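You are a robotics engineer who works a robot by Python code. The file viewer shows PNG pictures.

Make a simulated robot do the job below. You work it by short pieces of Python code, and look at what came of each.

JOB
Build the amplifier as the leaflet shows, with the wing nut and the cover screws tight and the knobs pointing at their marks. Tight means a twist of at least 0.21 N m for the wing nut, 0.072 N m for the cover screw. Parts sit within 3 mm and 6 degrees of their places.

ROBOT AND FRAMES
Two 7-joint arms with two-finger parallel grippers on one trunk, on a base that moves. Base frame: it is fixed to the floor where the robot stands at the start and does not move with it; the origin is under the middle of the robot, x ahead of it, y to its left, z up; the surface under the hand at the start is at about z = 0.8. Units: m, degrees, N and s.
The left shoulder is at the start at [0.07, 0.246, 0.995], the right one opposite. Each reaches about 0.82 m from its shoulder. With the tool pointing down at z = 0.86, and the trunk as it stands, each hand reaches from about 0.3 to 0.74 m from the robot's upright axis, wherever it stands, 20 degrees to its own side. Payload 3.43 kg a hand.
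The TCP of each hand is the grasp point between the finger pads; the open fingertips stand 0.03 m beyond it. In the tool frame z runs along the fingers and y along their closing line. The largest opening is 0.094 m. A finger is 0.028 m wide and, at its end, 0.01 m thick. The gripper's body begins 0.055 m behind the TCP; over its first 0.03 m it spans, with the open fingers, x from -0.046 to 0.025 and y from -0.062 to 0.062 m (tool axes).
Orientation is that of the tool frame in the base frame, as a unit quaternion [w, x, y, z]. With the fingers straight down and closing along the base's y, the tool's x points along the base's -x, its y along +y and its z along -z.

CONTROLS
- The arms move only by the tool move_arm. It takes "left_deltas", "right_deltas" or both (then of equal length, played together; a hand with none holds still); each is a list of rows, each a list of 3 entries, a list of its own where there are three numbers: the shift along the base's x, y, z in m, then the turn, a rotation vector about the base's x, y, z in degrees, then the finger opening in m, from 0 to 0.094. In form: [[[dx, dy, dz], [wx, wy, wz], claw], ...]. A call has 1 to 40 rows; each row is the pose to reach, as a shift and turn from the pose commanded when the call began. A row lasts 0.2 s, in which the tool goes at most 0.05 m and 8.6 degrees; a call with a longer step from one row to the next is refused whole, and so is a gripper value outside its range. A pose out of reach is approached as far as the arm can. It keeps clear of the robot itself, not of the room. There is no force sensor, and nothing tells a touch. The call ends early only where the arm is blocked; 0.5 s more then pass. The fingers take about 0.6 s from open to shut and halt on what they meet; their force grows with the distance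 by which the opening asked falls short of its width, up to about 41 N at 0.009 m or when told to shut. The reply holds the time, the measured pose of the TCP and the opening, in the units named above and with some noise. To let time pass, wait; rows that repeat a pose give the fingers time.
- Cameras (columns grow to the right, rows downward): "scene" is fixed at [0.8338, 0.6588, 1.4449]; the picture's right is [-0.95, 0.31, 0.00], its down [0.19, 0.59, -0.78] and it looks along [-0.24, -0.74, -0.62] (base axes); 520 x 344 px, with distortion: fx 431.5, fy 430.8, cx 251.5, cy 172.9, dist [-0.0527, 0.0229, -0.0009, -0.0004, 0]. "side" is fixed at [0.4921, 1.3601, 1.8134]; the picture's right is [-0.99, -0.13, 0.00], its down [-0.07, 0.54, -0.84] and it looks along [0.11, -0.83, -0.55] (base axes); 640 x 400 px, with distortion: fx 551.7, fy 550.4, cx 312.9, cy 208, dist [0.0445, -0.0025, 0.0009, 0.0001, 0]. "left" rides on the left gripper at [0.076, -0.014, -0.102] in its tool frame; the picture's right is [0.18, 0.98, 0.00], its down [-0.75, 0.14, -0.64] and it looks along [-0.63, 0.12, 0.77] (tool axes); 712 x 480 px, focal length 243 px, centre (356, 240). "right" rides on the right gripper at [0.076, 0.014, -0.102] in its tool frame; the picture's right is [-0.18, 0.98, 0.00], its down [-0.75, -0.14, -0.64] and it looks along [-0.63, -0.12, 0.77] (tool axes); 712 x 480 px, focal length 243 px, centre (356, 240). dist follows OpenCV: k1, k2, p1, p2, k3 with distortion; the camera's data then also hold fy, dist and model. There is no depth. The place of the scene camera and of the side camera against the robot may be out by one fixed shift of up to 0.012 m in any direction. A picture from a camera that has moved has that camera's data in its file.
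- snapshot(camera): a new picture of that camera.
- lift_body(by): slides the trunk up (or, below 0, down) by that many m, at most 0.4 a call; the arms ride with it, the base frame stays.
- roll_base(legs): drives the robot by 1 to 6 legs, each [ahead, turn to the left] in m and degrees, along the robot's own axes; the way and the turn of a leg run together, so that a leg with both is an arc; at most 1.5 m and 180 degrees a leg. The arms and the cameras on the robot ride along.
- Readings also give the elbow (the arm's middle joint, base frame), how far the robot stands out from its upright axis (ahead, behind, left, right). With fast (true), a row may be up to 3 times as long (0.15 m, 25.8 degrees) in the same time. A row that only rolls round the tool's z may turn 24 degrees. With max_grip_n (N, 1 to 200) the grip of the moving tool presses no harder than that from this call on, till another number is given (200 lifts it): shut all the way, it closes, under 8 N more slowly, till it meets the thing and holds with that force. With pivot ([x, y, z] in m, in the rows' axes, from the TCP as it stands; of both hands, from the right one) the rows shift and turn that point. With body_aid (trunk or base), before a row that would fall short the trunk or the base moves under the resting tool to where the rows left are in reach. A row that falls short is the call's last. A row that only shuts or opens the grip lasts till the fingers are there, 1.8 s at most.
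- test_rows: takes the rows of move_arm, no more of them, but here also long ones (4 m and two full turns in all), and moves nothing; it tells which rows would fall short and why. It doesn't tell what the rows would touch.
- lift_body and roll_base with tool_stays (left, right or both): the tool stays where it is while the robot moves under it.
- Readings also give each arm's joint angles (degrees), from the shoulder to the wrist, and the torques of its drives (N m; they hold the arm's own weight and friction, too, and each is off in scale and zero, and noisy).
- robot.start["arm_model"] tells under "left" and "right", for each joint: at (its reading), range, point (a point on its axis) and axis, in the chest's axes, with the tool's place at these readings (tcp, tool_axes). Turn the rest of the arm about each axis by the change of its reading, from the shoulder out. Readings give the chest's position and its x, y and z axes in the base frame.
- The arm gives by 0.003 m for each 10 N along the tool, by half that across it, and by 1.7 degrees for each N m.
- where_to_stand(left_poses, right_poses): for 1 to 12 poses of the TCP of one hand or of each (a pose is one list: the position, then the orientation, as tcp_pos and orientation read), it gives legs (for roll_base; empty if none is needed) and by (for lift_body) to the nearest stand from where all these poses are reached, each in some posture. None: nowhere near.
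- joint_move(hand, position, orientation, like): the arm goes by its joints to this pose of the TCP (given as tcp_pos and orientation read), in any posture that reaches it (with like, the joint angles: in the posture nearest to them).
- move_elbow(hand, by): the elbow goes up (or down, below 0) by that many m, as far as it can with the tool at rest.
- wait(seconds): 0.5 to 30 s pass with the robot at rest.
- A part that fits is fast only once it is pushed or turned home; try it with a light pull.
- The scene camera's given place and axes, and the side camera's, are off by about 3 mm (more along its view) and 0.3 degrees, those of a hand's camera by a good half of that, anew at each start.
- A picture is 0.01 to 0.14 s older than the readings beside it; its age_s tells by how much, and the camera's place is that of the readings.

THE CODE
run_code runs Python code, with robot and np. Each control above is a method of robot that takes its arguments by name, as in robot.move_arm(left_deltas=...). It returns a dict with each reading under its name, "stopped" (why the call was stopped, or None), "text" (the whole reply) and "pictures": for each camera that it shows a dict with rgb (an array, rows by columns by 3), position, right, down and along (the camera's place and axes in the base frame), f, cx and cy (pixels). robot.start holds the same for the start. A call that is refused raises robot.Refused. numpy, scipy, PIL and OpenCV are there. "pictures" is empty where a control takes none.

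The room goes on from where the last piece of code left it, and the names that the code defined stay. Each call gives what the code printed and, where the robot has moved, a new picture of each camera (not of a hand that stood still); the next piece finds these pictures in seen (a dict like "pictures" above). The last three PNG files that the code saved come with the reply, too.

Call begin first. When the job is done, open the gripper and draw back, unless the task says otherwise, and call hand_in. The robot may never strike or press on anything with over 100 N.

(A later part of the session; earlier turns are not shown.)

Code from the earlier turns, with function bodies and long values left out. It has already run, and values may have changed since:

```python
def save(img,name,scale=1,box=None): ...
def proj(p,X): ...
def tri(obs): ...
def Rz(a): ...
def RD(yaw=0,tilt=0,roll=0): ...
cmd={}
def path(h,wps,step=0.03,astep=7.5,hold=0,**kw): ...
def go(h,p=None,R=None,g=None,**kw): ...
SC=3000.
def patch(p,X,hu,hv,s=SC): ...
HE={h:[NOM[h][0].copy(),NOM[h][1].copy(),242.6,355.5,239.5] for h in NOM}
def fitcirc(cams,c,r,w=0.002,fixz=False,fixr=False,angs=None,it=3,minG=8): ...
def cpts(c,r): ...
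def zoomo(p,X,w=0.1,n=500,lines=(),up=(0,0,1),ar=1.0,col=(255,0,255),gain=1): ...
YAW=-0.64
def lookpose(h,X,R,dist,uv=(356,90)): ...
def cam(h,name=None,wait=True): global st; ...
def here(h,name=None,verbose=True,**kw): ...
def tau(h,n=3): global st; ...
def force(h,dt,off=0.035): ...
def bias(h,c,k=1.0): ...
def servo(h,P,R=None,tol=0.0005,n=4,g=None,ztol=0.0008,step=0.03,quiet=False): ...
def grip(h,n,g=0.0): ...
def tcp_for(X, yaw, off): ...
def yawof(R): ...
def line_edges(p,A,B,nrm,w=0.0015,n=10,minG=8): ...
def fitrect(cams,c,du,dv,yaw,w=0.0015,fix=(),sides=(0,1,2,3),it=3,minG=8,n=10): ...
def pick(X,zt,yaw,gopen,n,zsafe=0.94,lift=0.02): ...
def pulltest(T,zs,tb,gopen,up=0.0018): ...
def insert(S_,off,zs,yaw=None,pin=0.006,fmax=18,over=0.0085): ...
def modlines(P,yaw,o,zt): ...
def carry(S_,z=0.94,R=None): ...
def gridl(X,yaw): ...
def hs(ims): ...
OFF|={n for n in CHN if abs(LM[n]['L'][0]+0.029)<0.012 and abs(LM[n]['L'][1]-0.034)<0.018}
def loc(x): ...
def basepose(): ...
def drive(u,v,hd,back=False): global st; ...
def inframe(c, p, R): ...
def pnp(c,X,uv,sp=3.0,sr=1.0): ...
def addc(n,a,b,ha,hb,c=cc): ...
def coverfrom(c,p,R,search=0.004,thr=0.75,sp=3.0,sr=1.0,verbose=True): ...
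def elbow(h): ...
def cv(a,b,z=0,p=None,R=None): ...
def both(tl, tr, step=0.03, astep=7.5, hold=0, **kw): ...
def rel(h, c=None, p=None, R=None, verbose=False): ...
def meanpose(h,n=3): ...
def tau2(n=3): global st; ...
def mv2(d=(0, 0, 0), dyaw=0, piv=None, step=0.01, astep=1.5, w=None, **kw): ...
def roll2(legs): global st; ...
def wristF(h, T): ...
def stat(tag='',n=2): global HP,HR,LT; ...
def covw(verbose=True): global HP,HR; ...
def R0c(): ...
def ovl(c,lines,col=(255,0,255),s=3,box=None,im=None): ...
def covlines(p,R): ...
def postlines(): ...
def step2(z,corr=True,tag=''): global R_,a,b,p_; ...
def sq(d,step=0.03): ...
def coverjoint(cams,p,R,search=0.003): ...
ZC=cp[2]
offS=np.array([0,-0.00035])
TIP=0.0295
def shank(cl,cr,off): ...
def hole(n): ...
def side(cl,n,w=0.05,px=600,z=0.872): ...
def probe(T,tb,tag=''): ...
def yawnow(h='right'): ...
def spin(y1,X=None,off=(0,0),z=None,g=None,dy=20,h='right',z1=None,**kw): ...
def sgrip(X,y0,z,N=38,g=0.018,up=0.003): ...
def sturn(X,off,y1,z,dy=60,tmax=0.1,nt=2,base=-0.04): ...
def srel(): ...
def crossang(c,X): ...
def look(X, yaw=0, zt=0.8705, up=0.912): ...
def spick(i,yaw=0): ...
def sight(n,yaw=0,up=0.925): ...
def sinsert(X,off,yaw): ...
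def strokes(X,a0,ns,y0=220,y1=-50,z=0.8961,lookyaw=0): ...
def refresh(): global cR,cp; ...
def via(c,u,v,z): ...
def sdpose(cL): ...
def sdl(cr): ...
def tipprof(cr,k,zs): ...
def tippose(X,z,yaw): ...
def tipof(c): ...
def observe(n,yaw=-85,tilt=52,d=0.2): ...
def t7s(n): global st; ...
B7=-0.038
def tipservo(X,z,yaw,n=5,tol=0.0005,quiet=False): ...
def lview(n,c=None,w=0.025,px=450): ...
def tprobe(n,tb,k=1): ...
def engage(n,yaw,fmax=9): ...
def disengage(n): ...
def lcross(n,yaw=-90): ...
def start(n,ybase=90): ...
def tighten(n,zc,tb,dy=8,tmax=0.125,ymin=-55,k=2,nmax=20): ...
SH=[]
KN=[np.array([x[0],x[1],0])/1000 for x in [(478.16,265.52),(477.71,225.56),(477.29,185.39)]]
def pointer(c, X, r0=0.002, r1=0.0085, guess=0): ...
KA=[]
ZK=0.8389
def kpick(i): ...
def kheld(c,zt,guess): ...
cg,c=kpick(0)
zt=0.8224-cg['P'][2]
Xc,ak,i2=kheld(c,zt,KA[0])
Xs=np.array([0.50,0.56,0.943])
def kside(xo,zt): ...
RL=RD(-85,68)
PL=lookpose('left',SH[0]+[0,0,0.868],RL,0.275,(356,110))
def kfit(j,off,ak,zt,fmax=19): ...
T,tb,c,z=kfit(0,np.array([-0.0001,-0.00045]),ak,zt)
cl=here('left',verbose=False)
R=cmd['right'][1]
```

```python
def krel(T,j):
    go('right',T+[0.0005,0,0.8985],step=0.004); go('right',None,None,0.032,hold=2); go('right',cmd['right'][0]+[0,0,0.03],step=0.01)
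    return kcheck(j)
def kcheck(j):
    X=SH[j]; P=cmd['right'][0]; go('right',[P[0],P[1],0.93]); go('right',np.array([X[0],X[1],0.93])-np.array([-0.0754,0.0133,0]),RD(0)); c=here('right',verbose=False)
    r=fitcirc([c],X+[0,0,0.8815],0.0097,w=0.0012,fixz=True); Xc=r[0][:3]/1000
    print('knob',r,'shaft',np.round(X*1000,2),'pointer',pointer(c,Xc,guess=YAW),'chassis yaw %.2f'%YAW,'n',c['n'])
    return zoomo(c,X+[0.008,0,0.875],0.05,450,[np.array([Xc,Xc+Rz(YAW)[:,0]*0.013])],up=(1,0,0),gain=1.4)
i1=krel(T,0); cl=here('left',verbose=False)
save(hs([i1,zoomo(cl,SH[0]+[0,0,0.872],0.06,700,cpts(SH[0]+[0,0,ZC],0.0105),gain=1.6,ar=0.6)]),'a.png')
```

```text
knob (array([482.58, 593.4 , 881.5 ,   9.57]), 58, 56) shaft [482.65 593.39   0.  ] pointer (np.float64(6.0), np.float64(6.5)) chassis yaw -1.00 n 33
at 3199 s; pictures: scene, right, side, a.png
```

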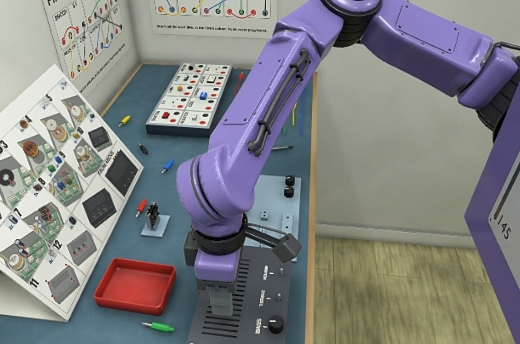

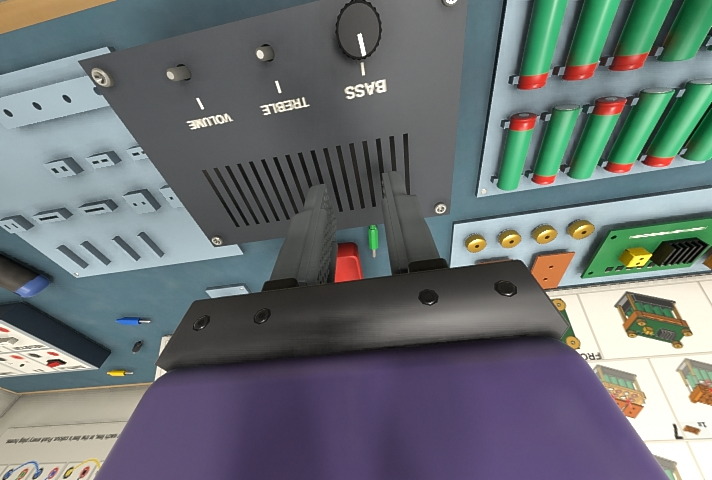

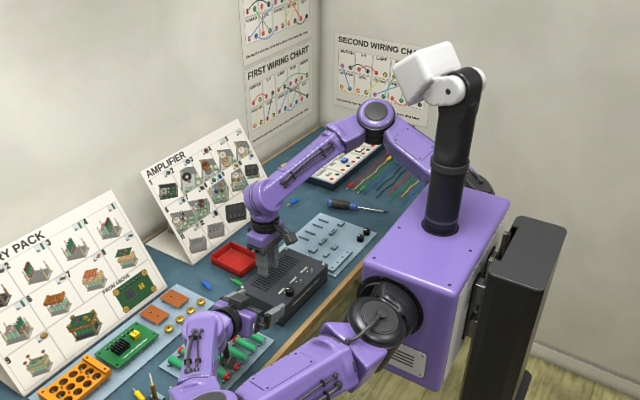

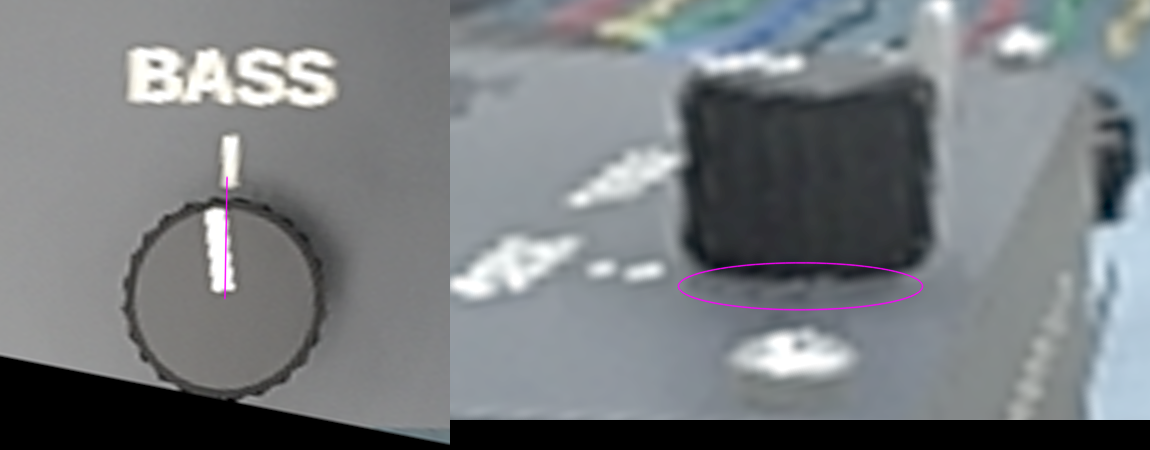

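```python
def kang(c,j,zt=0.8825,guess=0):
    a=pointer(c,SH[j]+[0,0,zt],guess=guess); return a
def kgrip(j,yaw,N=20,z=0.900):
    T=tcp_for(SH[j],yaw,offS); P=cmd['right'][0]; go('right',[P[0],P[1],0.93]); go('right',T+[0,0,0.925],RD(yaw),0.032)
    c=servo('right',T+[0,0,0.92],RD(yaw),n=2,quiet=True); c=servo('right',T+[0,0,z],RD(yaw),n=4,quiet=True,step=0.01)
    print('open: pointer',kang(c,j),np.round((c['P']-T)*1000,2))
    tb=tau('right',2); grip('right',N); c=here('right',verbose=False); print('gripped: pointer',kang(c,j),np.round((c['P']-T)*1000,2),np.round(force('right',tau('right',1)-tb),2))
    return T,tb,c
T,tb,c=kgrip(0,6.0)
for y in (3.5,1.0):
    go('right',tcp_for(SH[0],y,offS)+[0,0,0.900],RD(y)); t=t7s(2)-B7; c=here('right',verbose=False); print(y,'true %.1f'%yawof(c['Rt']),np.round(t,2),'pointer',kang(c,0),c['gap'])
    if abs(t[0])>0.15: break
```

```text
open: pointer (np.float64(6.2), np.float64(4.6)) [  0.76   0.69 899.46]
gap 0.0213
gripped: pointer (np.float64(7.3), np.float64(5.1)) [  0.66   0.17 899.62] [-0.28 -2.83  1.23 -0.03]
3.5 true 3.6 [0.06 0.02 0.03] pointer (np.float64(5.1), np.float64(3.4)) 0.0213
1.0 true 1.1 [0.03 0.06 0.01] pointer (np.float64(1.9), np.float64(-0.3)) 0.0213
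at 3214 s; pictures: scene, right, side
```

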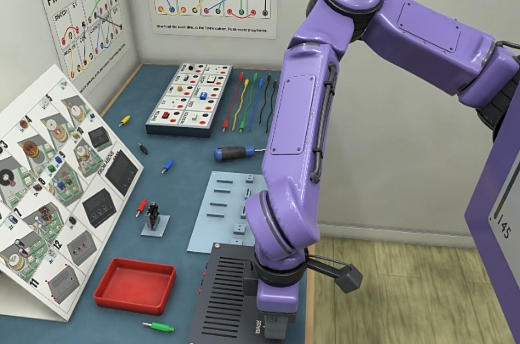

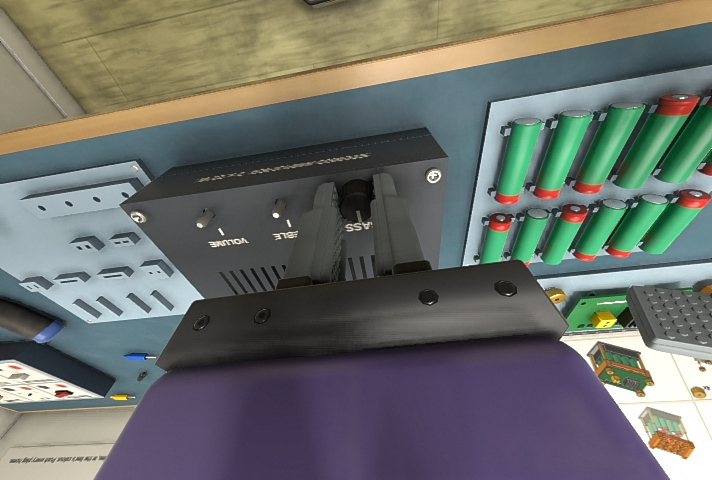

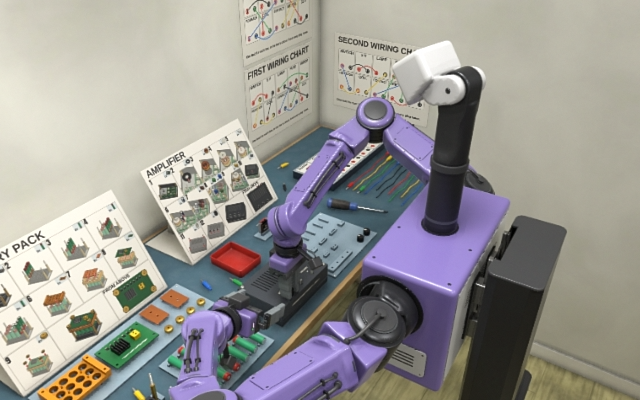

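```python
y=-1.2; go('right',tcp_for(SH[0],y,offS)+[0,0,0.900],RD(y)); c=here('right',verbose=False); print(kang(c,0))
def kopen(j):
    go('right',None,None,0.032,hold=2); c=here('right',verbose=False); print('released',kang(c,j)); go('right',cmd['right'][0]+[0,0,0.03],step=0.01); return kcheck(j)
save(kopen(0),'a.png')
```

```text
(np.float64(-0.3), np.float64(-1.2))
released (np.float64(-1.1), np.float64(-2.1))
knob (array([482.55, 593.36, 881.5 ,   9.55]), 57, 55) shaft [482.65 593.39   0.  ] pointer (np.float64(-1.0), np.float64(-0.7)) chassis yaw -1.00 n 33
at 3220 s; pictures: scene, right, side, a.png
```

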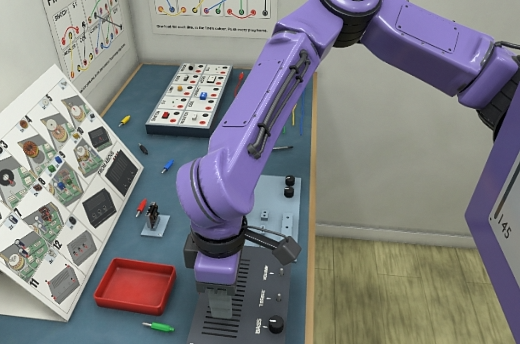

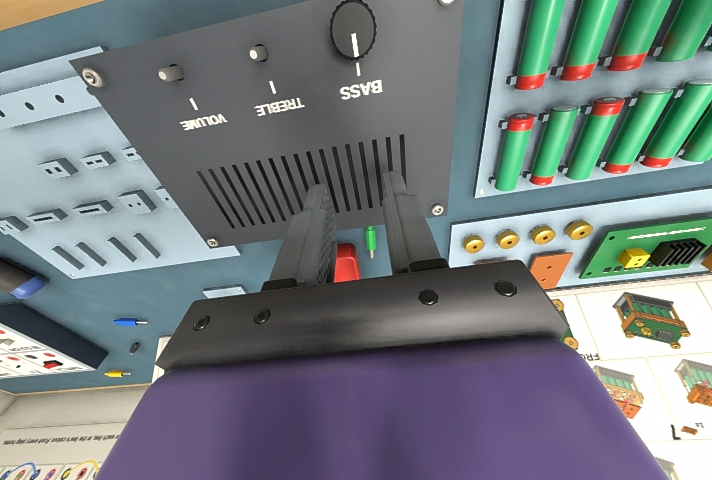

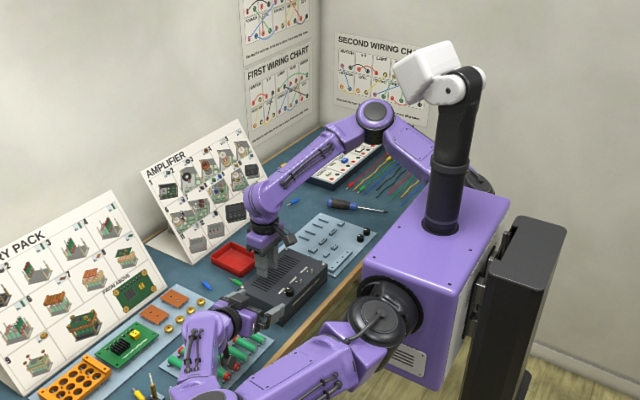

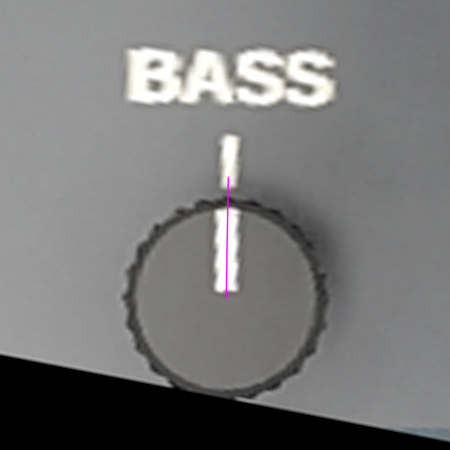

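```python
ANG=np.r_[-50:51:4,130:231:4]
def kpick(i):
    X=KN[i]; T=tcp_for(X,0,offS); P=cmd['right'][0]; OFF.add('k%d'%(i+1))
    go('right',[P[0],P[1],0.935]); go('right',T+[0,0,0.935],RD(0),0.029)
    go('right',T+[0,0,0.865]); c=meanpose('right',3); bias('right',c,0.8)
    r=fitcirc([c],X+[0,0,0.8224],0.0097,w=0.002,fixz=True,angs=ANG); print('knob seen',r,np.round(X*1000,2)); X=np.array([r[0][0],r[0][1],0])/1000; T=tcp_for(X,0,offS)
    assert np.linalg.norm(X-KN[i])<0.003
    go('right',T+[0,0,ZK],step=0.01); c=meanpose('right',3); print(np.round((c['P']-T)*1000,2))
    if np.linalg.norm(c['P']-T-[0,0,ZK])>0.0012: bias('right',c,0.7); go('right',T+[0,0,ZK])
    tb=tau('right',2); grip('right',36); cg=meanpose('right',4); print('grip',np.round((cg['P']-X)*1000,2),np.round(force('right',tau('right',1)-tb),1))
    go('right',cmd['right'][0]+[0,0,0.004],step=0.002); go('right',cmd['right'][0]+[0,0,0.025],step=0.006); c=cam('right')
    zt=0.8224-cg['P'][2]; Xc,ak,im=kheld(c,zt,KA[i]); save(im,'a.png')
    return np.array([0.5*(Xc[0]-0.0002)+0.5*(X[0]-cg['P'][0]),-0.00045]),ak,zt
off,ak,zt=kpick(1); print(off,ak,zt)
```

```text
knob seen (array([478.42, 225.99, 822.4 ,   9.63]), 41, 43) [477.71 225.56   0.  ]
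[ -0.28   1.08 839.13]
gap 0.0214
grip [ -0.09   1.38 838.87] [ 0.1 -0.2  0.2  0. ]
held (array([  0.12,  -0.4 , -16.47,   9.54]), 47, 47) (np.float64(-6.3), np.float64(-6.3)) gap 0.0214
[ 0.     -0.0004] -6.3 -0.016473837527318125
at 3236 s; pictures: scene, right, side, a.png
```

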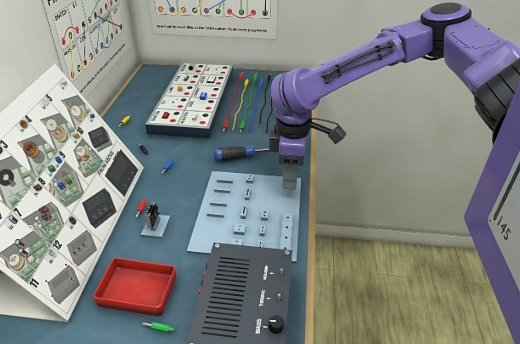

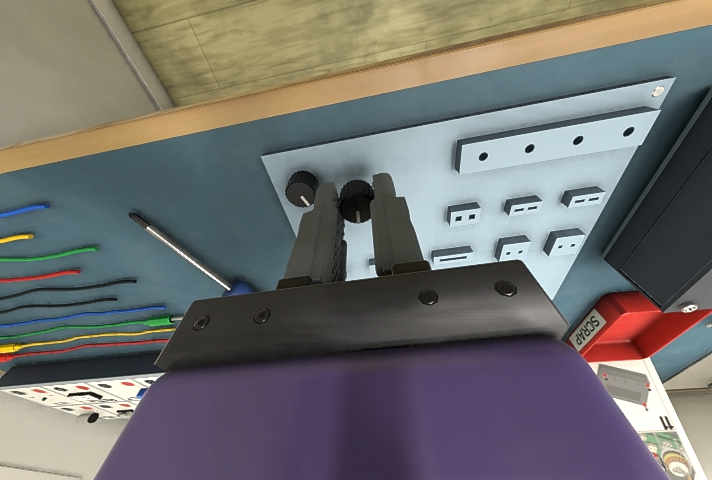

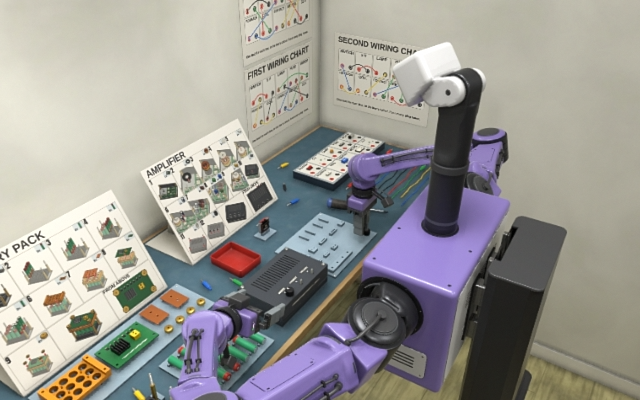

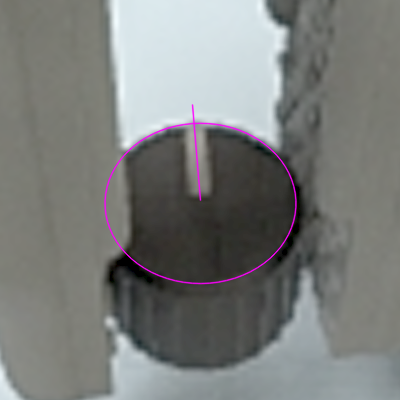

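```python
def kpull(T,tb,c):
    R=cmd['right'][1]; z0=c['P'][2]
    for dz in (0.0002,0.0015,0.0027):
        go('right',T+[0,0,z0+dz],R,step=0.004); c,F=probe(T,tb)
        if F[2]<-2.5: break
    go('right',T+[0,0,z0],R); c,F=probe(T,tb); return c
T,tb,c,z=kfit(1,off,ak,zt)
c=kpull(T,tb,c); print('pointer',kang(c,1))
```

```text
servo 0 n 18 e [ 0.33  0.25 -0.19] er [-0.05  0.33  0.07]
 cmd [  0.    0.  911.7] at [ -0.77   0.25 911.91] n 18 F [-0.2  -0.2   0.74 -0.01] gap 0.0214
      underside above cover 13.97 yaw 5.4
 cmd [  0.    0.  909.9] at [ -0.55   0.39 909.65] n 17 F [ 0.07 -0.03  0.22  0.03] gap 0.0214
      underside above cover 11.72 yaw 5.4
 cmd [  0.    0.  908.1] at [ -0.42  -0.12 908.34] n 18 F [2.66 0.   1.96 0.05] gap 0.0214
      underside above cover 10.40 yaw 5.4
 cmd [  0.    0.  906.3] at [ -0.16  -0.11 906.23] n 17 F [ 2.61 -0.06  1.69  0.01] gap 0.0214
      underside above cover 8.30 yaw 5.4
 cmd [  0.    0.  904.5] at [ -0.11   0.02 904.15] n 17 F [ 2.71 -0.19  1.34  0.  ] gap 0.0214
      underside above cover 6.22 yaw 5.3
 cmd [  0.    0.  902.7] at [ -0.11   0.02 902.2 ] n 17 F [ 2.62 -0.22  1.64  0.01] gap 0.0214
      underside above cover 4.27 yaw 5.3
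 cmd [  0.    0.  900.9] at [ -0.13  -0.09 900.07] n 17 F [ 2.43 -0.07  1.8   0.01] gap 0.0214
      underside above cover 2.14 yaw 5.4
 cmd [  0.    0.  899.1] at [  0.08  -0.02 899.17] n 17 F [ 0.69  0.06  1.59 -0.01] gap 0.0214
      underside above cover 1.24 yaw 5.4
 cmd [  0.    0.  897.3] at [  0.25  -0.04 899.29] n 18 F [ 0.5  -0.81  6.08 -0.02] gap 0.0214
      underside above cover 1.35 yaw 5.4
 cmd [  0.    0.  895.5] at [  0.23   0.01 899.36] n 18 F [ 1.92 -1.27 10.39  0.05] gap 0.0214
      underside above cover 1.42 yaw 5.4
 cmd [  0.    0.  893.7] at [  0.16   0.06 899.38] n 17 F [ 2.1  -1.3  14.32 -0.03] gap 0.0213
      underside above cover 1.45 yaw 5.4
 cmd [  0.    0.  891.9] at [  0.17  -0.01 899.23] n 17 F [ 1.82 -2.   17.1   0.  ] gap 0.0213
      underside above cover 1.30 yaw 5.4
 cmd [  0.    0.  890.1] at [  0.03  -0.01 897.43] n 17 F [ 1.35 -4.57 18.48 -0.01] gap 0.0206
      underside above cover -0.50 yaw 5.5
 cmd [  0.    0.  888.3] at [ -0.43  -0.06 894.77] n 17 F [ 1.8  -4.15 19.71  0.01] gap 0.0199
      underside above cover -3.16 yaw 5.4
 cmd [  0.   0. 895.] at [ -0.39  -0.07 894.84] n 17 F [ 3.1  -4.09  0.5  -0.01] gap 0.0195
 cmd [  0.    0.  896.3] at [ -0.36  -0.14 894.84] n 17 F [ 2.81 -1.78 -1.11  0.01] gap 0.0195
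 cmd [  0.    0.  897.5] at [ -0.29  -0.07 894.82] n 17 F [ 0.82 -1.53 -1.82 -0.02] gap 0.0195
 cmd [  0.    0.  894.8] at [ -0.27  -0.04 894.83] n 17 F [ 0.55 -2.65  3.59 -0.03] gap 0.0195
pointer (np.float64(-17.4), np.float64(-13.3))
at 3273 s; pictures: scene, right, side
```

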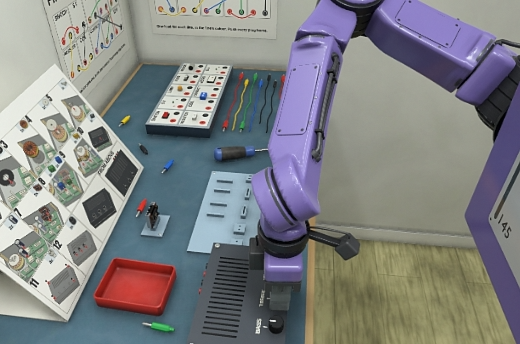

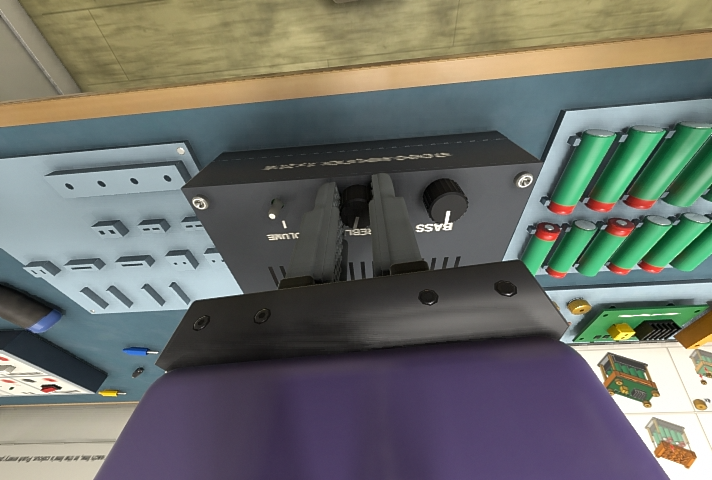

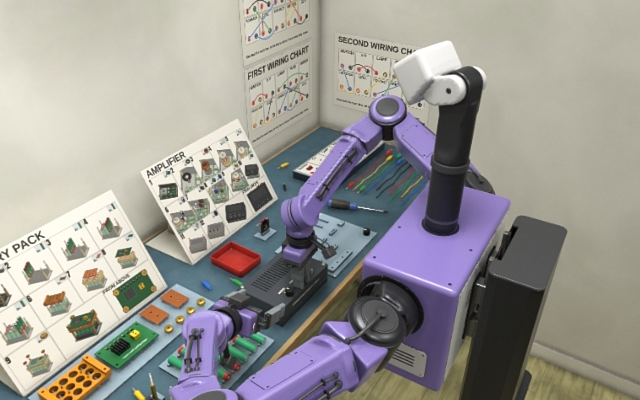

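```python
i1=kopen(1)
def kheights(js):
    cs=[]
    for P,y in [([0.555,0.53,0.93],0),([0.49,0.53,0.93],0),([0.48,0.52,0.93],90),([0.48,0.60,0.93],90),([0.50,0.57,0.93],-70)]:
        spin(y,dy=8); go('right',P); cs.append(here('right',verbose=False))
    spin(0,dy=8)
    for j in js:
        X=SH[j]+[0,0,0.8825]; ok=[c for c in cs if (lambda uv:30<uv[0]<680 and 22<uv[1]<200)(proj(c,X)[0])]
        # pointer centroid in each view, triangulated
        obs=[]
        for c in ok:
            im=patch(c,X,0.011,0.011).astype(float).mean(-1); n_=im.shape[0]//2; yy,xx=np.mgrid[:im.shape[0],:im.shape[1]]; m=np.hypot(yy-n_,xx-n_)<0.0108*SC
            w=np.clip(im-(0.5*np.median(im[m])+0.5*im[m].max()),0,None)*m; w=np.minimum(w,w.max()*0.5)
            Y=X+np.array([-((w*yy).sum()/w.sum()-n_),-((w*xx).sum()/w.sum()-n_),0])/SC; obs.append((c,proj(c,Y)[0]))
        Y,e=tri(obs); print(j,len(ok),np.round(Y*1000,2),e)
    return cs
cs=kheights([0,1])
cl=here('left',verbose=False); save(hs([i1,zoomo(cl,SH[0]+[0,0,0.872],0.06,700,cpts(SH[0]+[0,0,ZC],0.0105),gain=1.6,ar=0.6)]),'a.png')
```

```text
released (np.float64(-16.5), np.float64(-14.1))
knob (array([481.75, 543.38, 881.5 ,   9.57]), 62, 60) shaft [481.73 543.39   0.  ] pointer (np.float64(-17.0), np.float64(-16.4)) chassis yaw -1.00 n 32
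0 3 [487.68 593.26 884.11] [[0.1, -0.3], [-0.5, 0.1], [-0.2, 0.1]]
1 3 [486.78 542.04 882.55] [[0.2, 0.3], [-0.1, 0.1], [0.3, -0.1]]
at 3296 s; pictures: scene, right, side, a.png
```

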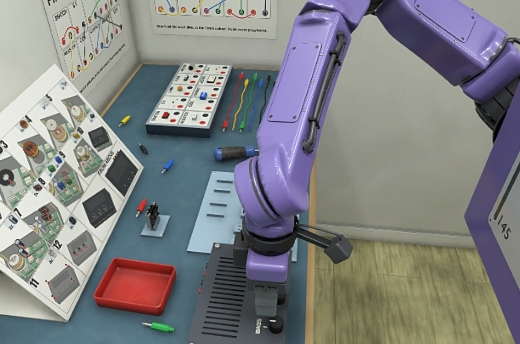

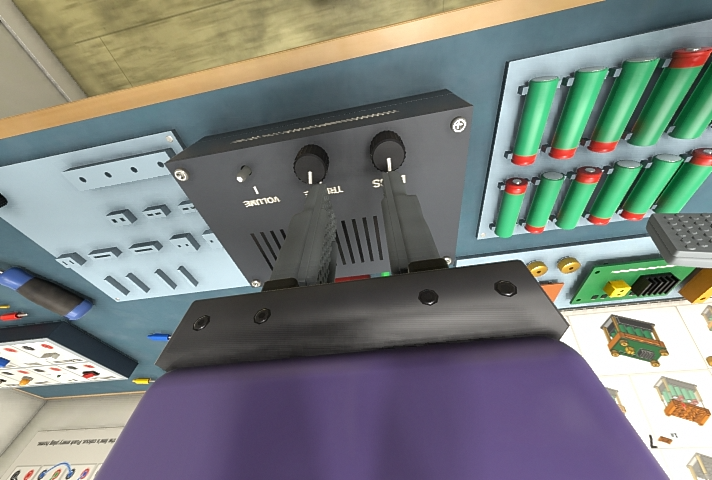

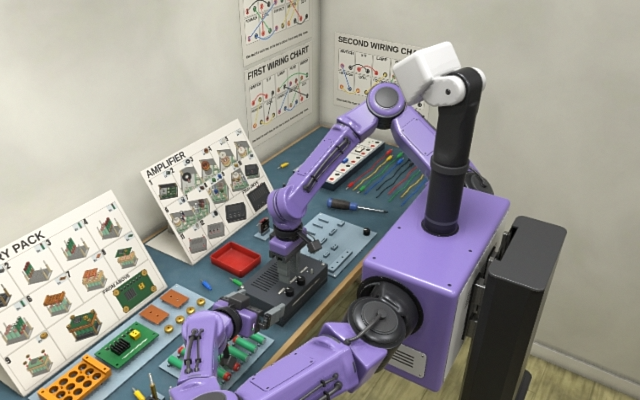

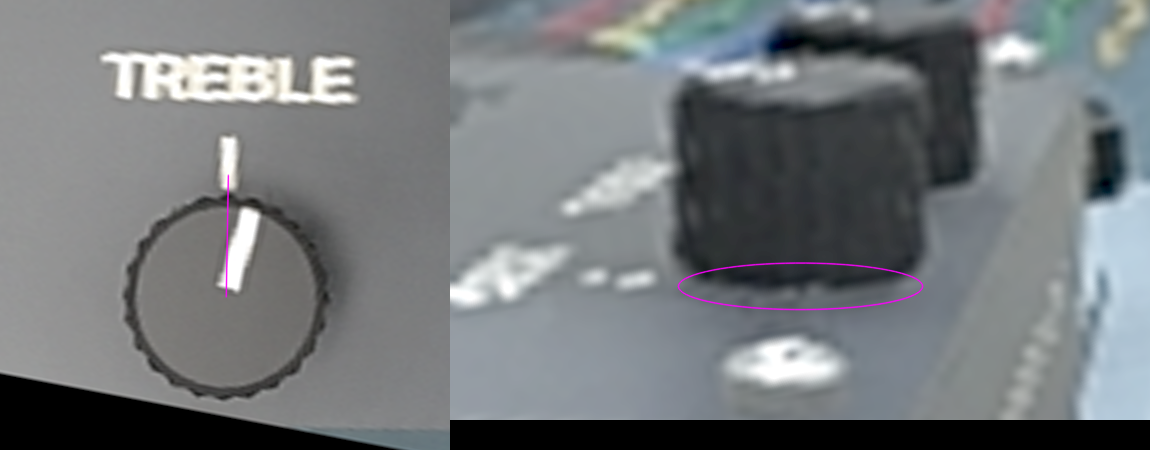

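```python
def kpress(j,fmax=26):
    T=tcp_for(SH[j],0,offS); P=cmd['right'][0]; go('right',[P[0],P[1],0.935]); go('right',T+[0,0,0.935],RD(0),0.0,max_grip_n=20,hold=2)
    c=servo('right',T+[0,0,0.9165],RD(0),n=3,quiet=True,step=0.008); tb=tau('right',3)
    for z in np.arange(0.9145,0.899,-0.002):
        go('right',T+[0,0,z]); c,F=probe(T,tb)
        if F[2]>fmax: break
    print('== knob',j,'top %.2f'%((c['P'][2]-TIP)*1000))
    go('right',T+[0,0,0.935],step=0.006)
kpress(0); kpress(1)
```

```text
cmd [  0.    0.  914.5] at [ -0.79   0.82 914.31] n 21 F [ 0.13  0.19 -0.93 -0.01] gap 0.0
 cmd [  0.    0.  912.5] at [ -0.61   0.86 913.05] n 19 F [ 0.25 -0.15  2.33  0.01] gap 0.0
 cmd [  0.    0.  910.5] at [ -0.62   0.78 913.  ] n 20 F [-0.41  0.78  7.63 -0.02] gap 0.0
 cmd [  0.    0.  908.5] at [ -0.73   0.59 912.98] n 20 F [-0.21  0.25 11.9   0.01] gap 0.0
 cmd [  0.    0.  906.5] at [ -0.87   0.65 913.02] n 18 F [-0.    0.09 16.44 -0.01] gap 0.0
 cmd [  0.    0.  904.5] at [ -0.82   0.67 913.02] n 19 F [-1.93 -0.94 20.79 -0.  ] gap 0.0
 cmd [  0.    0.  902.5] at [ -0.86   0.83 913.  ] n 20 F [-1.84 -1.25 25.74  0.02] gap 0.0
 cmd [  0.    0.  900.5] at [ -0.8    0.94 912.99] n 18 F [-1.77 -1.83 29.71  0.01] gap 0.0
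== knob 0 top 883.49
 cmd [  0.    0.  914.5] at [  0.01  -0.42 914.79] n 21 F [-0.17 -0.13 -0.03  0.01] gap 0.0
 cmd [  0.    0.  912.5] at [ -0.03  -0.31 913.15] n 21 F [-0.22 -0.53  2.62  0.01] gap 0.0
 cmd [  0.    0.  910.5] at [ -0.03  -0.25 913.13] n 21 F [-0.21 -0.67  4.74 -0.02] gap 0.0
 cmd [  0.    0.  908.5] at [  0.01  -0.17 913.08] n 21 F [-0.41 -1.7  11.85 -0.  ] gap 0.0
 cmd [  0.    0.  906.5] at [  0.03   0.06 913.08] n 21 F [-0.64 -2.65 13.58  0.  ] gap 0.0
 cmd [  0.    0.  904.5] at [  0.05   0.09 913.02] n 22 F [-0.74 -1.5  18.75  0.02] gap 0.0
 cmd [  0.    0.  902.5] at [ -0.07   0.38 913.02] n 22 F [-0.89 -3.81 23.18  0.02] gap 0.0
 cmd [  0.    0.  900.5] at [ -0.1    0.62 913.01] n 22 F [ 1.14 -4.2  27.68  0.02] gap 0.0
== knob 1 top 883.51
at 3333 s; pictures: scene, right, side
```

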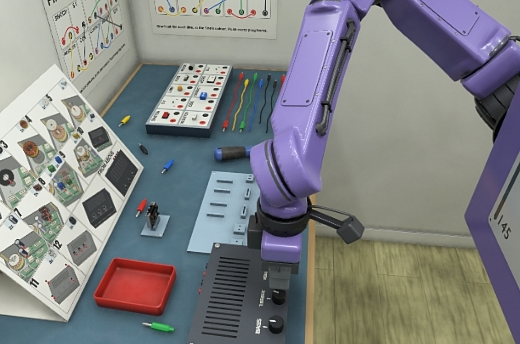

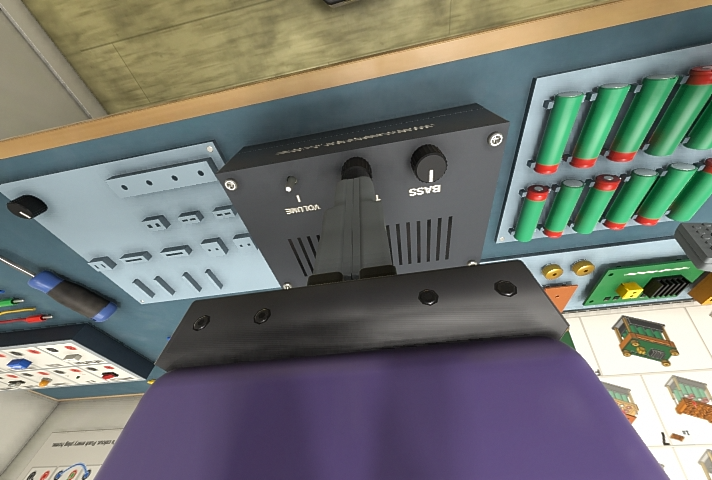

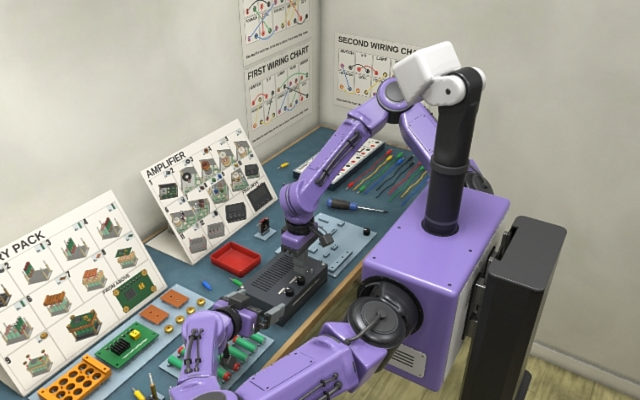

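```python
go('right',None,None,0.029,max_grip_n=36)
off,ak,zt=kpick(2); print(off,ak,zt)
T,tb,c,z=kfit(2,off,ak,zt,fmax=9)
print('pointer',kang(c,2))
```

```text
knob seen (array([477.86, 185.98, 822.4 ,  10.4 ]), 46, 50) [477.29 185.39   0.  ]
[  0.55   2.34 838.25]
gap 0.0196
grip [ -1.31   0.13 839.73] [ 0.2 -0.1 -0.1 -0. ]
held (array([  0.53,  -0.37, -17.33,  10.37]), 42, 46) (np.float64(21.6), np.float64(16.8)) gap 0.0196
[ 0.0008 -0.0004] 19.200000000000003 -0.017327184277831975
  servo 0 n 22 e [ 0.24  0.18 -1.19] er [-0.2   0.24  0.33]
  servo 1 n 23 e [ 1.17 -0.81 -0.47] er [ 0.29 -0.02 -0.08]
  servo 2 n 23 e [ 0.22 -0.8   0.47] er [ 0.28 -0.07 -0.08]
  servo 3 n 23 e [0.15 0.53 0.37] er [-0.24 -0.16 -0.05]
  servo 4 n 23 e [0.16 0.51 0.35] er [-0.23 -0.15 -0.06]
 cmd [  0.    0.  912.5] at [ -0.24  -0.83 912.55] n 22 F [-0.06  0.11 -0.48 -0.01] gap 0.0196
      underside above cover 13.77 yaw -20.3
 cmd [  0.    0.  910.7] at [ -0.23  -0.55 910.41] n 22 F [ 0.17  0.13 -0.33 -0.01] gap 0.0196
      underside above cover 11.62 yaw -20.3
 cmd [  0.    0.  908.9] at [ -0.03   0.22 909.22] n 22 F [-0.2  -0.09  0.49 -0.04] gap 0.0196
      underside above cover 10.43 yaw -20.3
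 cmd [  0.    0.  907.1] at [  0.42  -0.17 906.94] n 22 F [ 0.9  -0.97 -0.47 -0.04] gap 0.0196
      underside above cover 8.15 yaw -20.3
 cmd [  0.    0.  905.3] at [  0.58  -0.19 905.78] n 21 F [ 0.08 -0.27 -0.43 -0.01] gap 0.0196
      underside above cover 6.99 yaw -20.3
 cmd [  0.    0.  903.5] at [  0.28  -0.33 903.63] n 21 F [ 1.72 -0.11 -0.25  0.01] gap 0.0196
      underside above cover 4.84 yaw -20.3
 cmd [  0.    0.  901.7] at [  0.12  -0.07 901.7 ] n 20 F [ 2.46 -1.81  0.38 -0.03] gap 0.0196
      underside above cover 2.92 yaw -20.3
 cmd [  0.    0.  899.9] at [  0.11  -0.09 900.44] n 20 F [ 2.47 -2.07  1.19 -0.02] gap 0.0196
      underside above cover 1.65 yaw -20.3
 cmd [  0.    0.  898.1] at [  0.44  -0.42 899.4 ] n 20 F [ 2.89 -1.25  2.66 -0.02] gap 0.0196
      underside above cover 0.62 yaw -20.3
 cmd [  0.    0.  896.3] at [  0.39  -0.4  899.4 ] n 20 F [ 4.35 -3.02  6.78  0.  ] gap 0.0196
      underside above cover 0.61 yaw -20.3
 cmd [  0.    0.  894.5] at [  0.33  -0.46 899.38] n 20 F [ 4.   -1.67  9.36  0.01] gap 0.0196
      underside above cover 0.60 yaw -20.3
pointer (np.float64(0.7), np.float64(-4.6))
at 3380 s; pictures: scene, right, side, a.png
```

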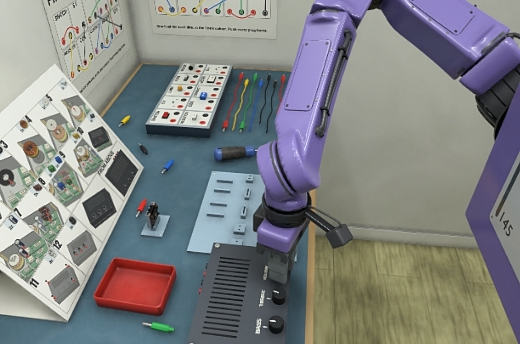

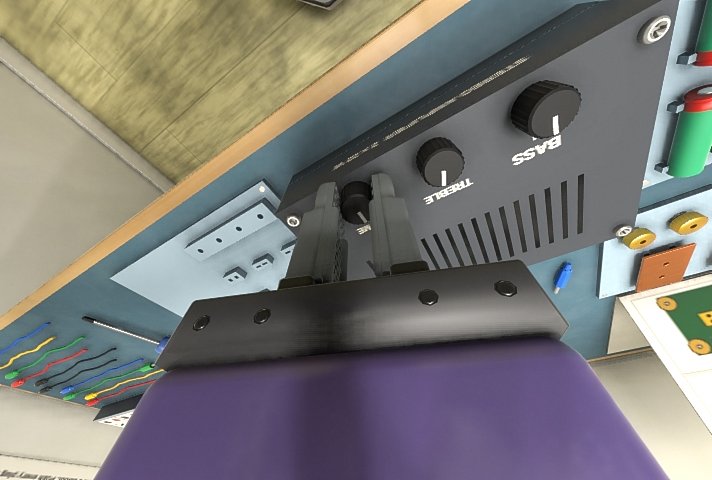

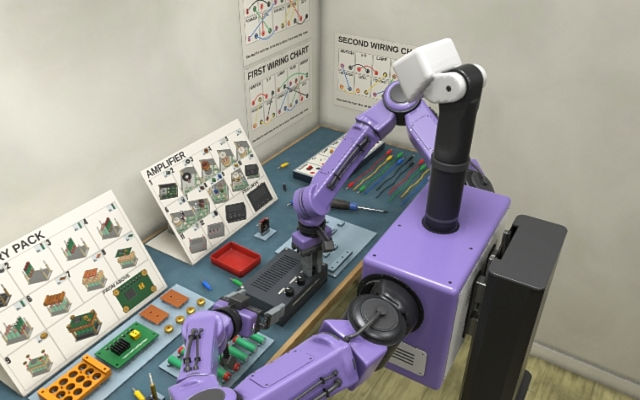

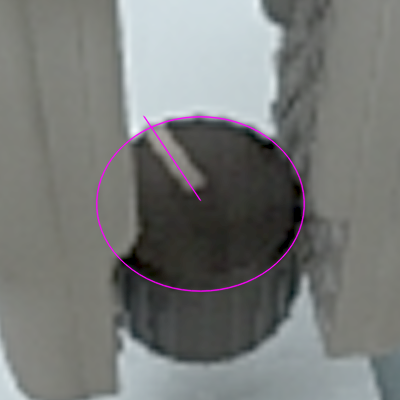

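```python
go('right',T+[0,0,0.8992],step=0.004); go('right',None,None,0.032,hold=2); go('right',cmd['right'][0]+[0,0,0.035],step=0.01)
kpress(2)
go('right',None,None,0.032)
def kcheck(j):
    X=SH[j]; P=cmd['right'][0]; go('right',[P[0],P[1],0.93]); go('right',np.array([X[0],X[1],0.93])-np.array([-0.0704,0.0133,0]),RD(0)); c=here('right',verbose=False)
    r=fitcirc([c],X+[0,0,0.8835],0.0095,w=0.0009,fixz=True); Xc=r[0][:3]/1000; a=pointer(c,Xc,guess=YAW); KP[j]=np.mean(a)
    print('knob',j,r,'shaft',np.round(X*1000,2),'pointer',a,'chassis yaw %.2f'%YAW,'n',c['n'])
    return zoomo(c,X+[0.008,0,0.875],0.05,450,[np.array([Xc,Xc+Rz(YAW)[:,0]*0.013])],up=(1,0,0),gain=1.4)
KP={}
save(hs([kcheck(j) for j in range(3)]),'a.png')
```

```text
cmd [  0.    0.  914.5] at [  0.12   0.05 914.49] n 21 F [ 0.1   0.14 -0.14 -0.  ] gap 0.0
 cmd [  0.    0.  912.5] at [  1.65   0.31 912.95] n 19 F [ 0.2  -0.12  0.76 -0.02] gap 0.0
 cmd [  0.    0.  910.5] at [  1.66   0.34 912.99] n 21 F [ 2.16 -0.36  5.11 -0.03] gap 0.0
 cmd [  0.    0.  908.5] at [  1.6    0.34 912.95] n 20 F [ 2.04 -1.2   9.93  0.04] gap 0.0
 cmd [  0.    0.  906.5] at [  1.4    0.51 912.95] n 19 F [ 1.78 -2.2  17.13  0.01] gap 0.0
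 cmd [  0.    0.  904.5] at [  1.18   0.64 912.94] n 20 F [ 1.67 -2.85 19.56  0.03] gap 0.0
 cmd [  0.    0.  902.5] at [  1.01   0.88 912.94] n 20 F [ 1.57 -3.77 26.51  0.01] gap 0.0
== knob 2 top 883.44
knob 0 (array([482.55, 593.42, 883.5 ,   9.43]), 62, 60) shaft [482.65 593.39   0.  ] pointer (np.float64(-0.7), np.float64(-0.8)) chassis yaw -1.00 n 34
knob 1 (array([481.7 , 543.38, 883.5 ,   9.44]), 61, 60) shaft [481.73 543.39   0.  ] pointer (np.float64(-16.4), np.float64(-16.4)) chassis yaw -1.00 n 33
knob 2 (array([480.85, 493.4 , 883.5 ,   9.45]), 61, 60) shaft [480.88 493.46   0.  ] pointer (np.float64(0.5), np.float64(1.1)) chassis yaw -1.00 n 29
at 3408 s; pictures: scene, right, side, a.png
```

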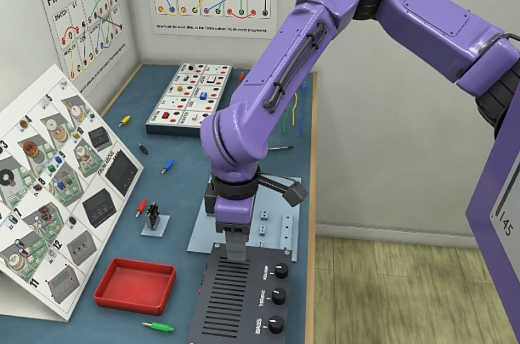

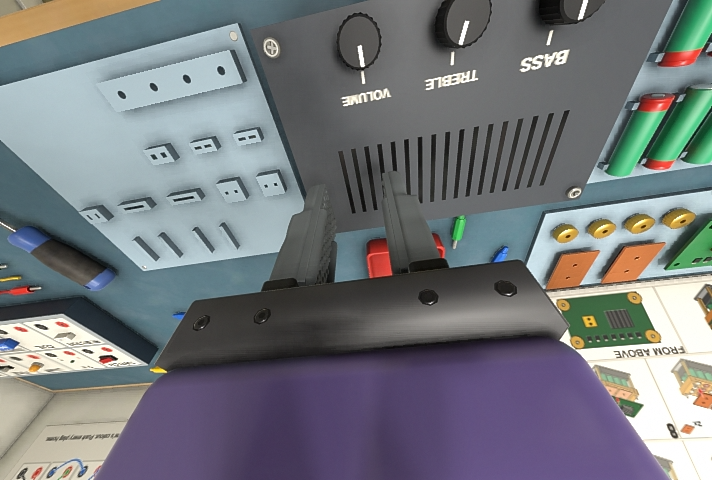

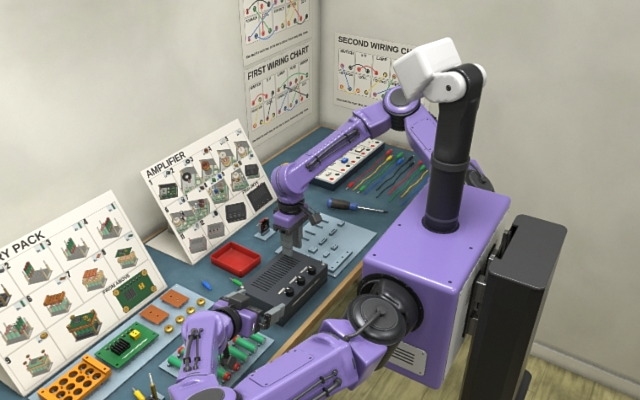

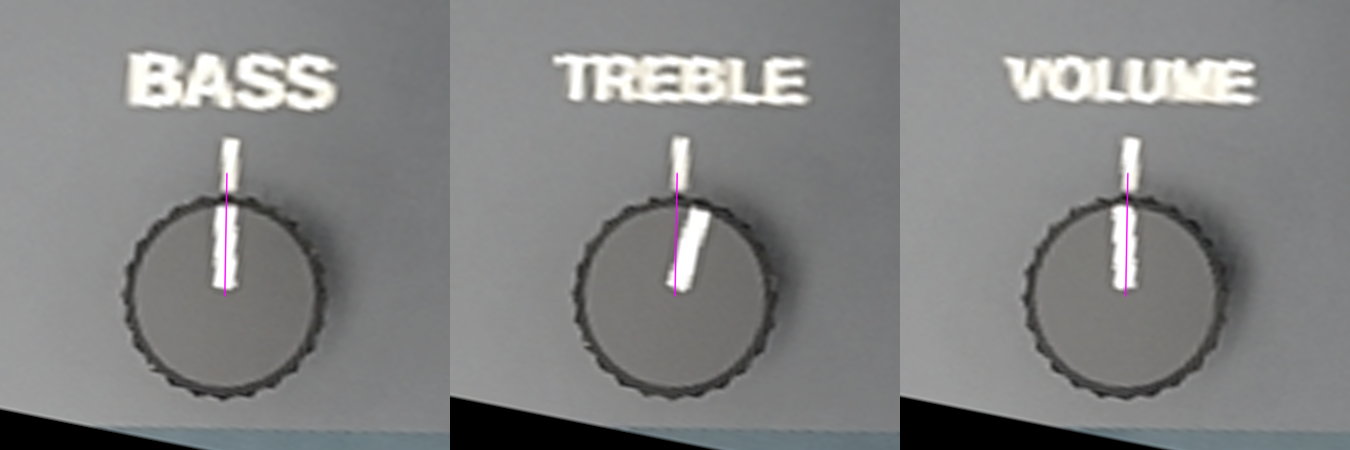

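```python
def kadj(j,y0,pull=True):
    T,tb,c=kgrip(j,y0,N=22,z=0.9)
    if pull:
        z0=c['P'][2]; P0=cmd['right'][0].copy()
        for dz in (0.0015,0.0027,0.004):
            go('right',P0+[0,0,dz]); c,F=probe(T,tb)
            if F[2]<-3.2: break
        go('right',P0); c,F=probe(T,tb)
    y=y0+(YAW-KP[j]); go('right',tcp_for(SH[j],y,offS)+[0,0,0.9],RD(y),astep=4); print(np.round(t7s(1)-B7,2)); c=here('right',verbose=False); print('turned',kang(c,j,0.8835),c['gap'])
    return kopen(j)
i1=kadj(1,KP[1]+22.5); i2=kadj(2,KP[2]-22.5)
save(hs([i1,i2]),'a.png')
```

```text
open: pointer (np.float64(-15.8), np.float64(-14.8)) [ -0.27  -0.99 899.55]
gap 0.0195
gripped: pointer (np.float64(-15.3), np.float64(-15.0)) [ -0.36  -0.13 899.6 ] [-0.28 -0.17  0.83 -0.04]
 cmd [ -0.1  -0.5 901.3] at [ -0.38  -0.14 899.63] n 16 F [-1.19 -0.01 -5.03  0.  ] gap 0.0195
 cmd [ -0.1  -0.5 899.8] at [ -0.36  -0.13 899.62] n 16 F [-0.99 -0.39 -3.06 -0.  ] gap 0.0195
[-0.08 -0.01]
turned (np.float64(-0.7), np.float64(-1.1)) 0.0195
released (np.float64(-0.0), np.float64(0.5))
knob 1 (array([481.69, 543.33, 883.5 ,   9.45]), 62, 60) shaft [481.73 543.39   0.  ] pointer (np.float64(-1.0), np.float64(-0.8)) chassis yaw -1.00 n 32
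open: pointer (np.float64(0.5), np.float64(-4.4)) [  1.02  -0.79 899.93]
gap 0.02
gripped: pointer (np.float64(0.3), np.float64(-5.0)) [  1.22  -0.54 899.92] [-0.5  -0.19  0.41  0.  ]
 cmd [  0.5  -0.4 901.5] at [  1.25  -0.55 899.92] n 20 F [-0.71  0.04 -3.19 -0.01] gap 0.02
 cmd [  0.5  -0.4 902.7] at [  1.32  -0.32 903.38] n 20 F [-0.24 -0.06  0.07 -0.01] gap 0.02
 cmd [  0.5  -0.4 904. ] at [  0.85  -0.49 903.61] n 21 F [ 0.81  0.11 -0.6  -0.02] gap 0.02
 cmd [  0.5  -0.4 900. ] at [  0.85  -0.46 900.48] n 21 F [-0.1   0.08 -0.7  -0.  ] gap 0.02
[ 0.03 -0.03]
turned (np.float64(-1.0), np.float64(-4.0)) 0.02
released (np.float64(-0.9), np.float64(-5.9))
knob 2 (array([480.67, 493.42, 883.5 ,   9.43]), 61, 60) shaft [480.88 493.46   0.  ] pointer (np.float64(-1.0), np.float64(-0.6)) chassis yaw -1.00 n 28
at 3453 s; pictures: scene, side, a.png
```

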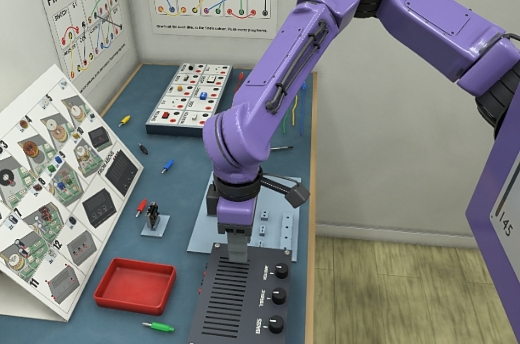

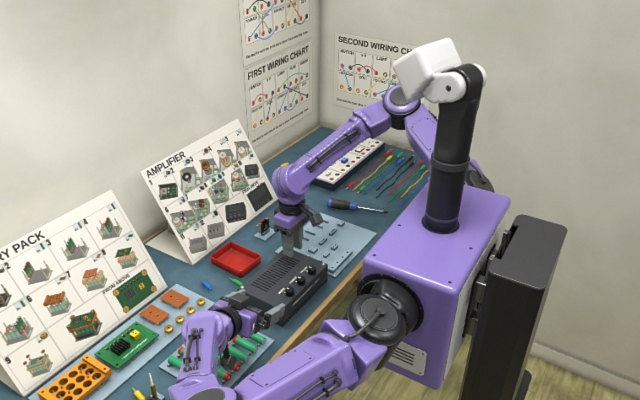

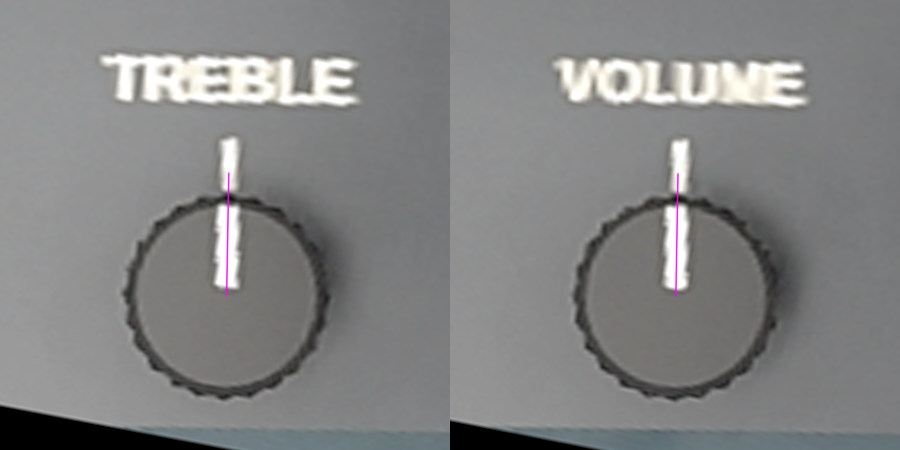

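```python
kpress(2,fmax=18); go('right',None,None,0.032); kcheck(2)
T,tb,c=kgrip(2,KP[2]-22.5,N=22,z=0.9)
P0=cmd['right'][0].copy(); z0=c['P'][2]
go('right',P0+[0,0,0.0012]); c,F=probe(T,tb); print('rise',round((c['P'][2]-z0)*1000,2))
go('right',P0-[0,0,0.001]); c,F=probe(T,tb)
save(kopen(2),'a.png')
```

```text
cmd [  0.    0.  914.5] at [ -0.07  -0.17 914.7 ] n 20 F [-0.04  0.15  0.18  0.02] gap 0.0
 cmd [  0.    0.  912.5] at [  0.21  -0.09 913.14] n 20 F [ 0.05 -0.55  3.99  0.03] gap 0.0
 cmd [  0.    0.  910.5] at [  0.15  -0.   913.1 ] n 20 F [-0.46 -1.36  8.06  0.01] gap 0.0
 cmd [  0.    0.  908.5] at [  0.21   0.15 913.1 ] n 20 F [-0.46 -1.72 10.4   0.01] gap 0.0
 cmd [  0.    0.  906.5] at [  0.25   0.25 913.08] n 20 F [-0.37 -2.26 15.43  0.04] gap 0.0
 cmd [  0.    0.  904.5] at [  0.24   0.4  913.04] n 20 F [-2.67 -3.85 21.79  0.02] gap 0.0
== knob 2 top 883.54
knob 2 (array([480.85, 493.38, 883.5 ,   9.44]), 62, 60) shaft [480.88 493.46   0.  ] pointer (np.float64(-0.6), np.float64(-0.6)) chassis yaw -1.00 n 28
open: pointer (np.float64(-1.1), np.float64(-6.6)) [  0.1    0.33 900.07]
gap 0.0198
gripped: pointer (np.float64(-1.7), np.float64(-6.5)) [  0.02  -0.08 900.01] [-0.65  0.07 -2.61  0.04]
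 cmd [  0.1   0.2 901.2] at [  0.07  -0.12 900.01] n 20 F [-1.2   0.5  -5.63 -0.02] gap 0.0198
rise -0.0
 cmd [  0.1   0.2 899. ] at [  0.03  -0.07 899.99] n 19 F [-2.7  -0.74  2.28 -0.01] gap 0.0198
released (np.float64(-1.6), np.float64(-6.3))
knob 2 (array([480.85, 493.39, 883.5 ,   9.45]), 62, 60) shaft [480.88 493.46   0.  ] pointer (np.float64(-0.7), np.float64(-0.9)) chassis yaw -1.00 n 30
at 3490 s; pictures: scene, side, a.png
```

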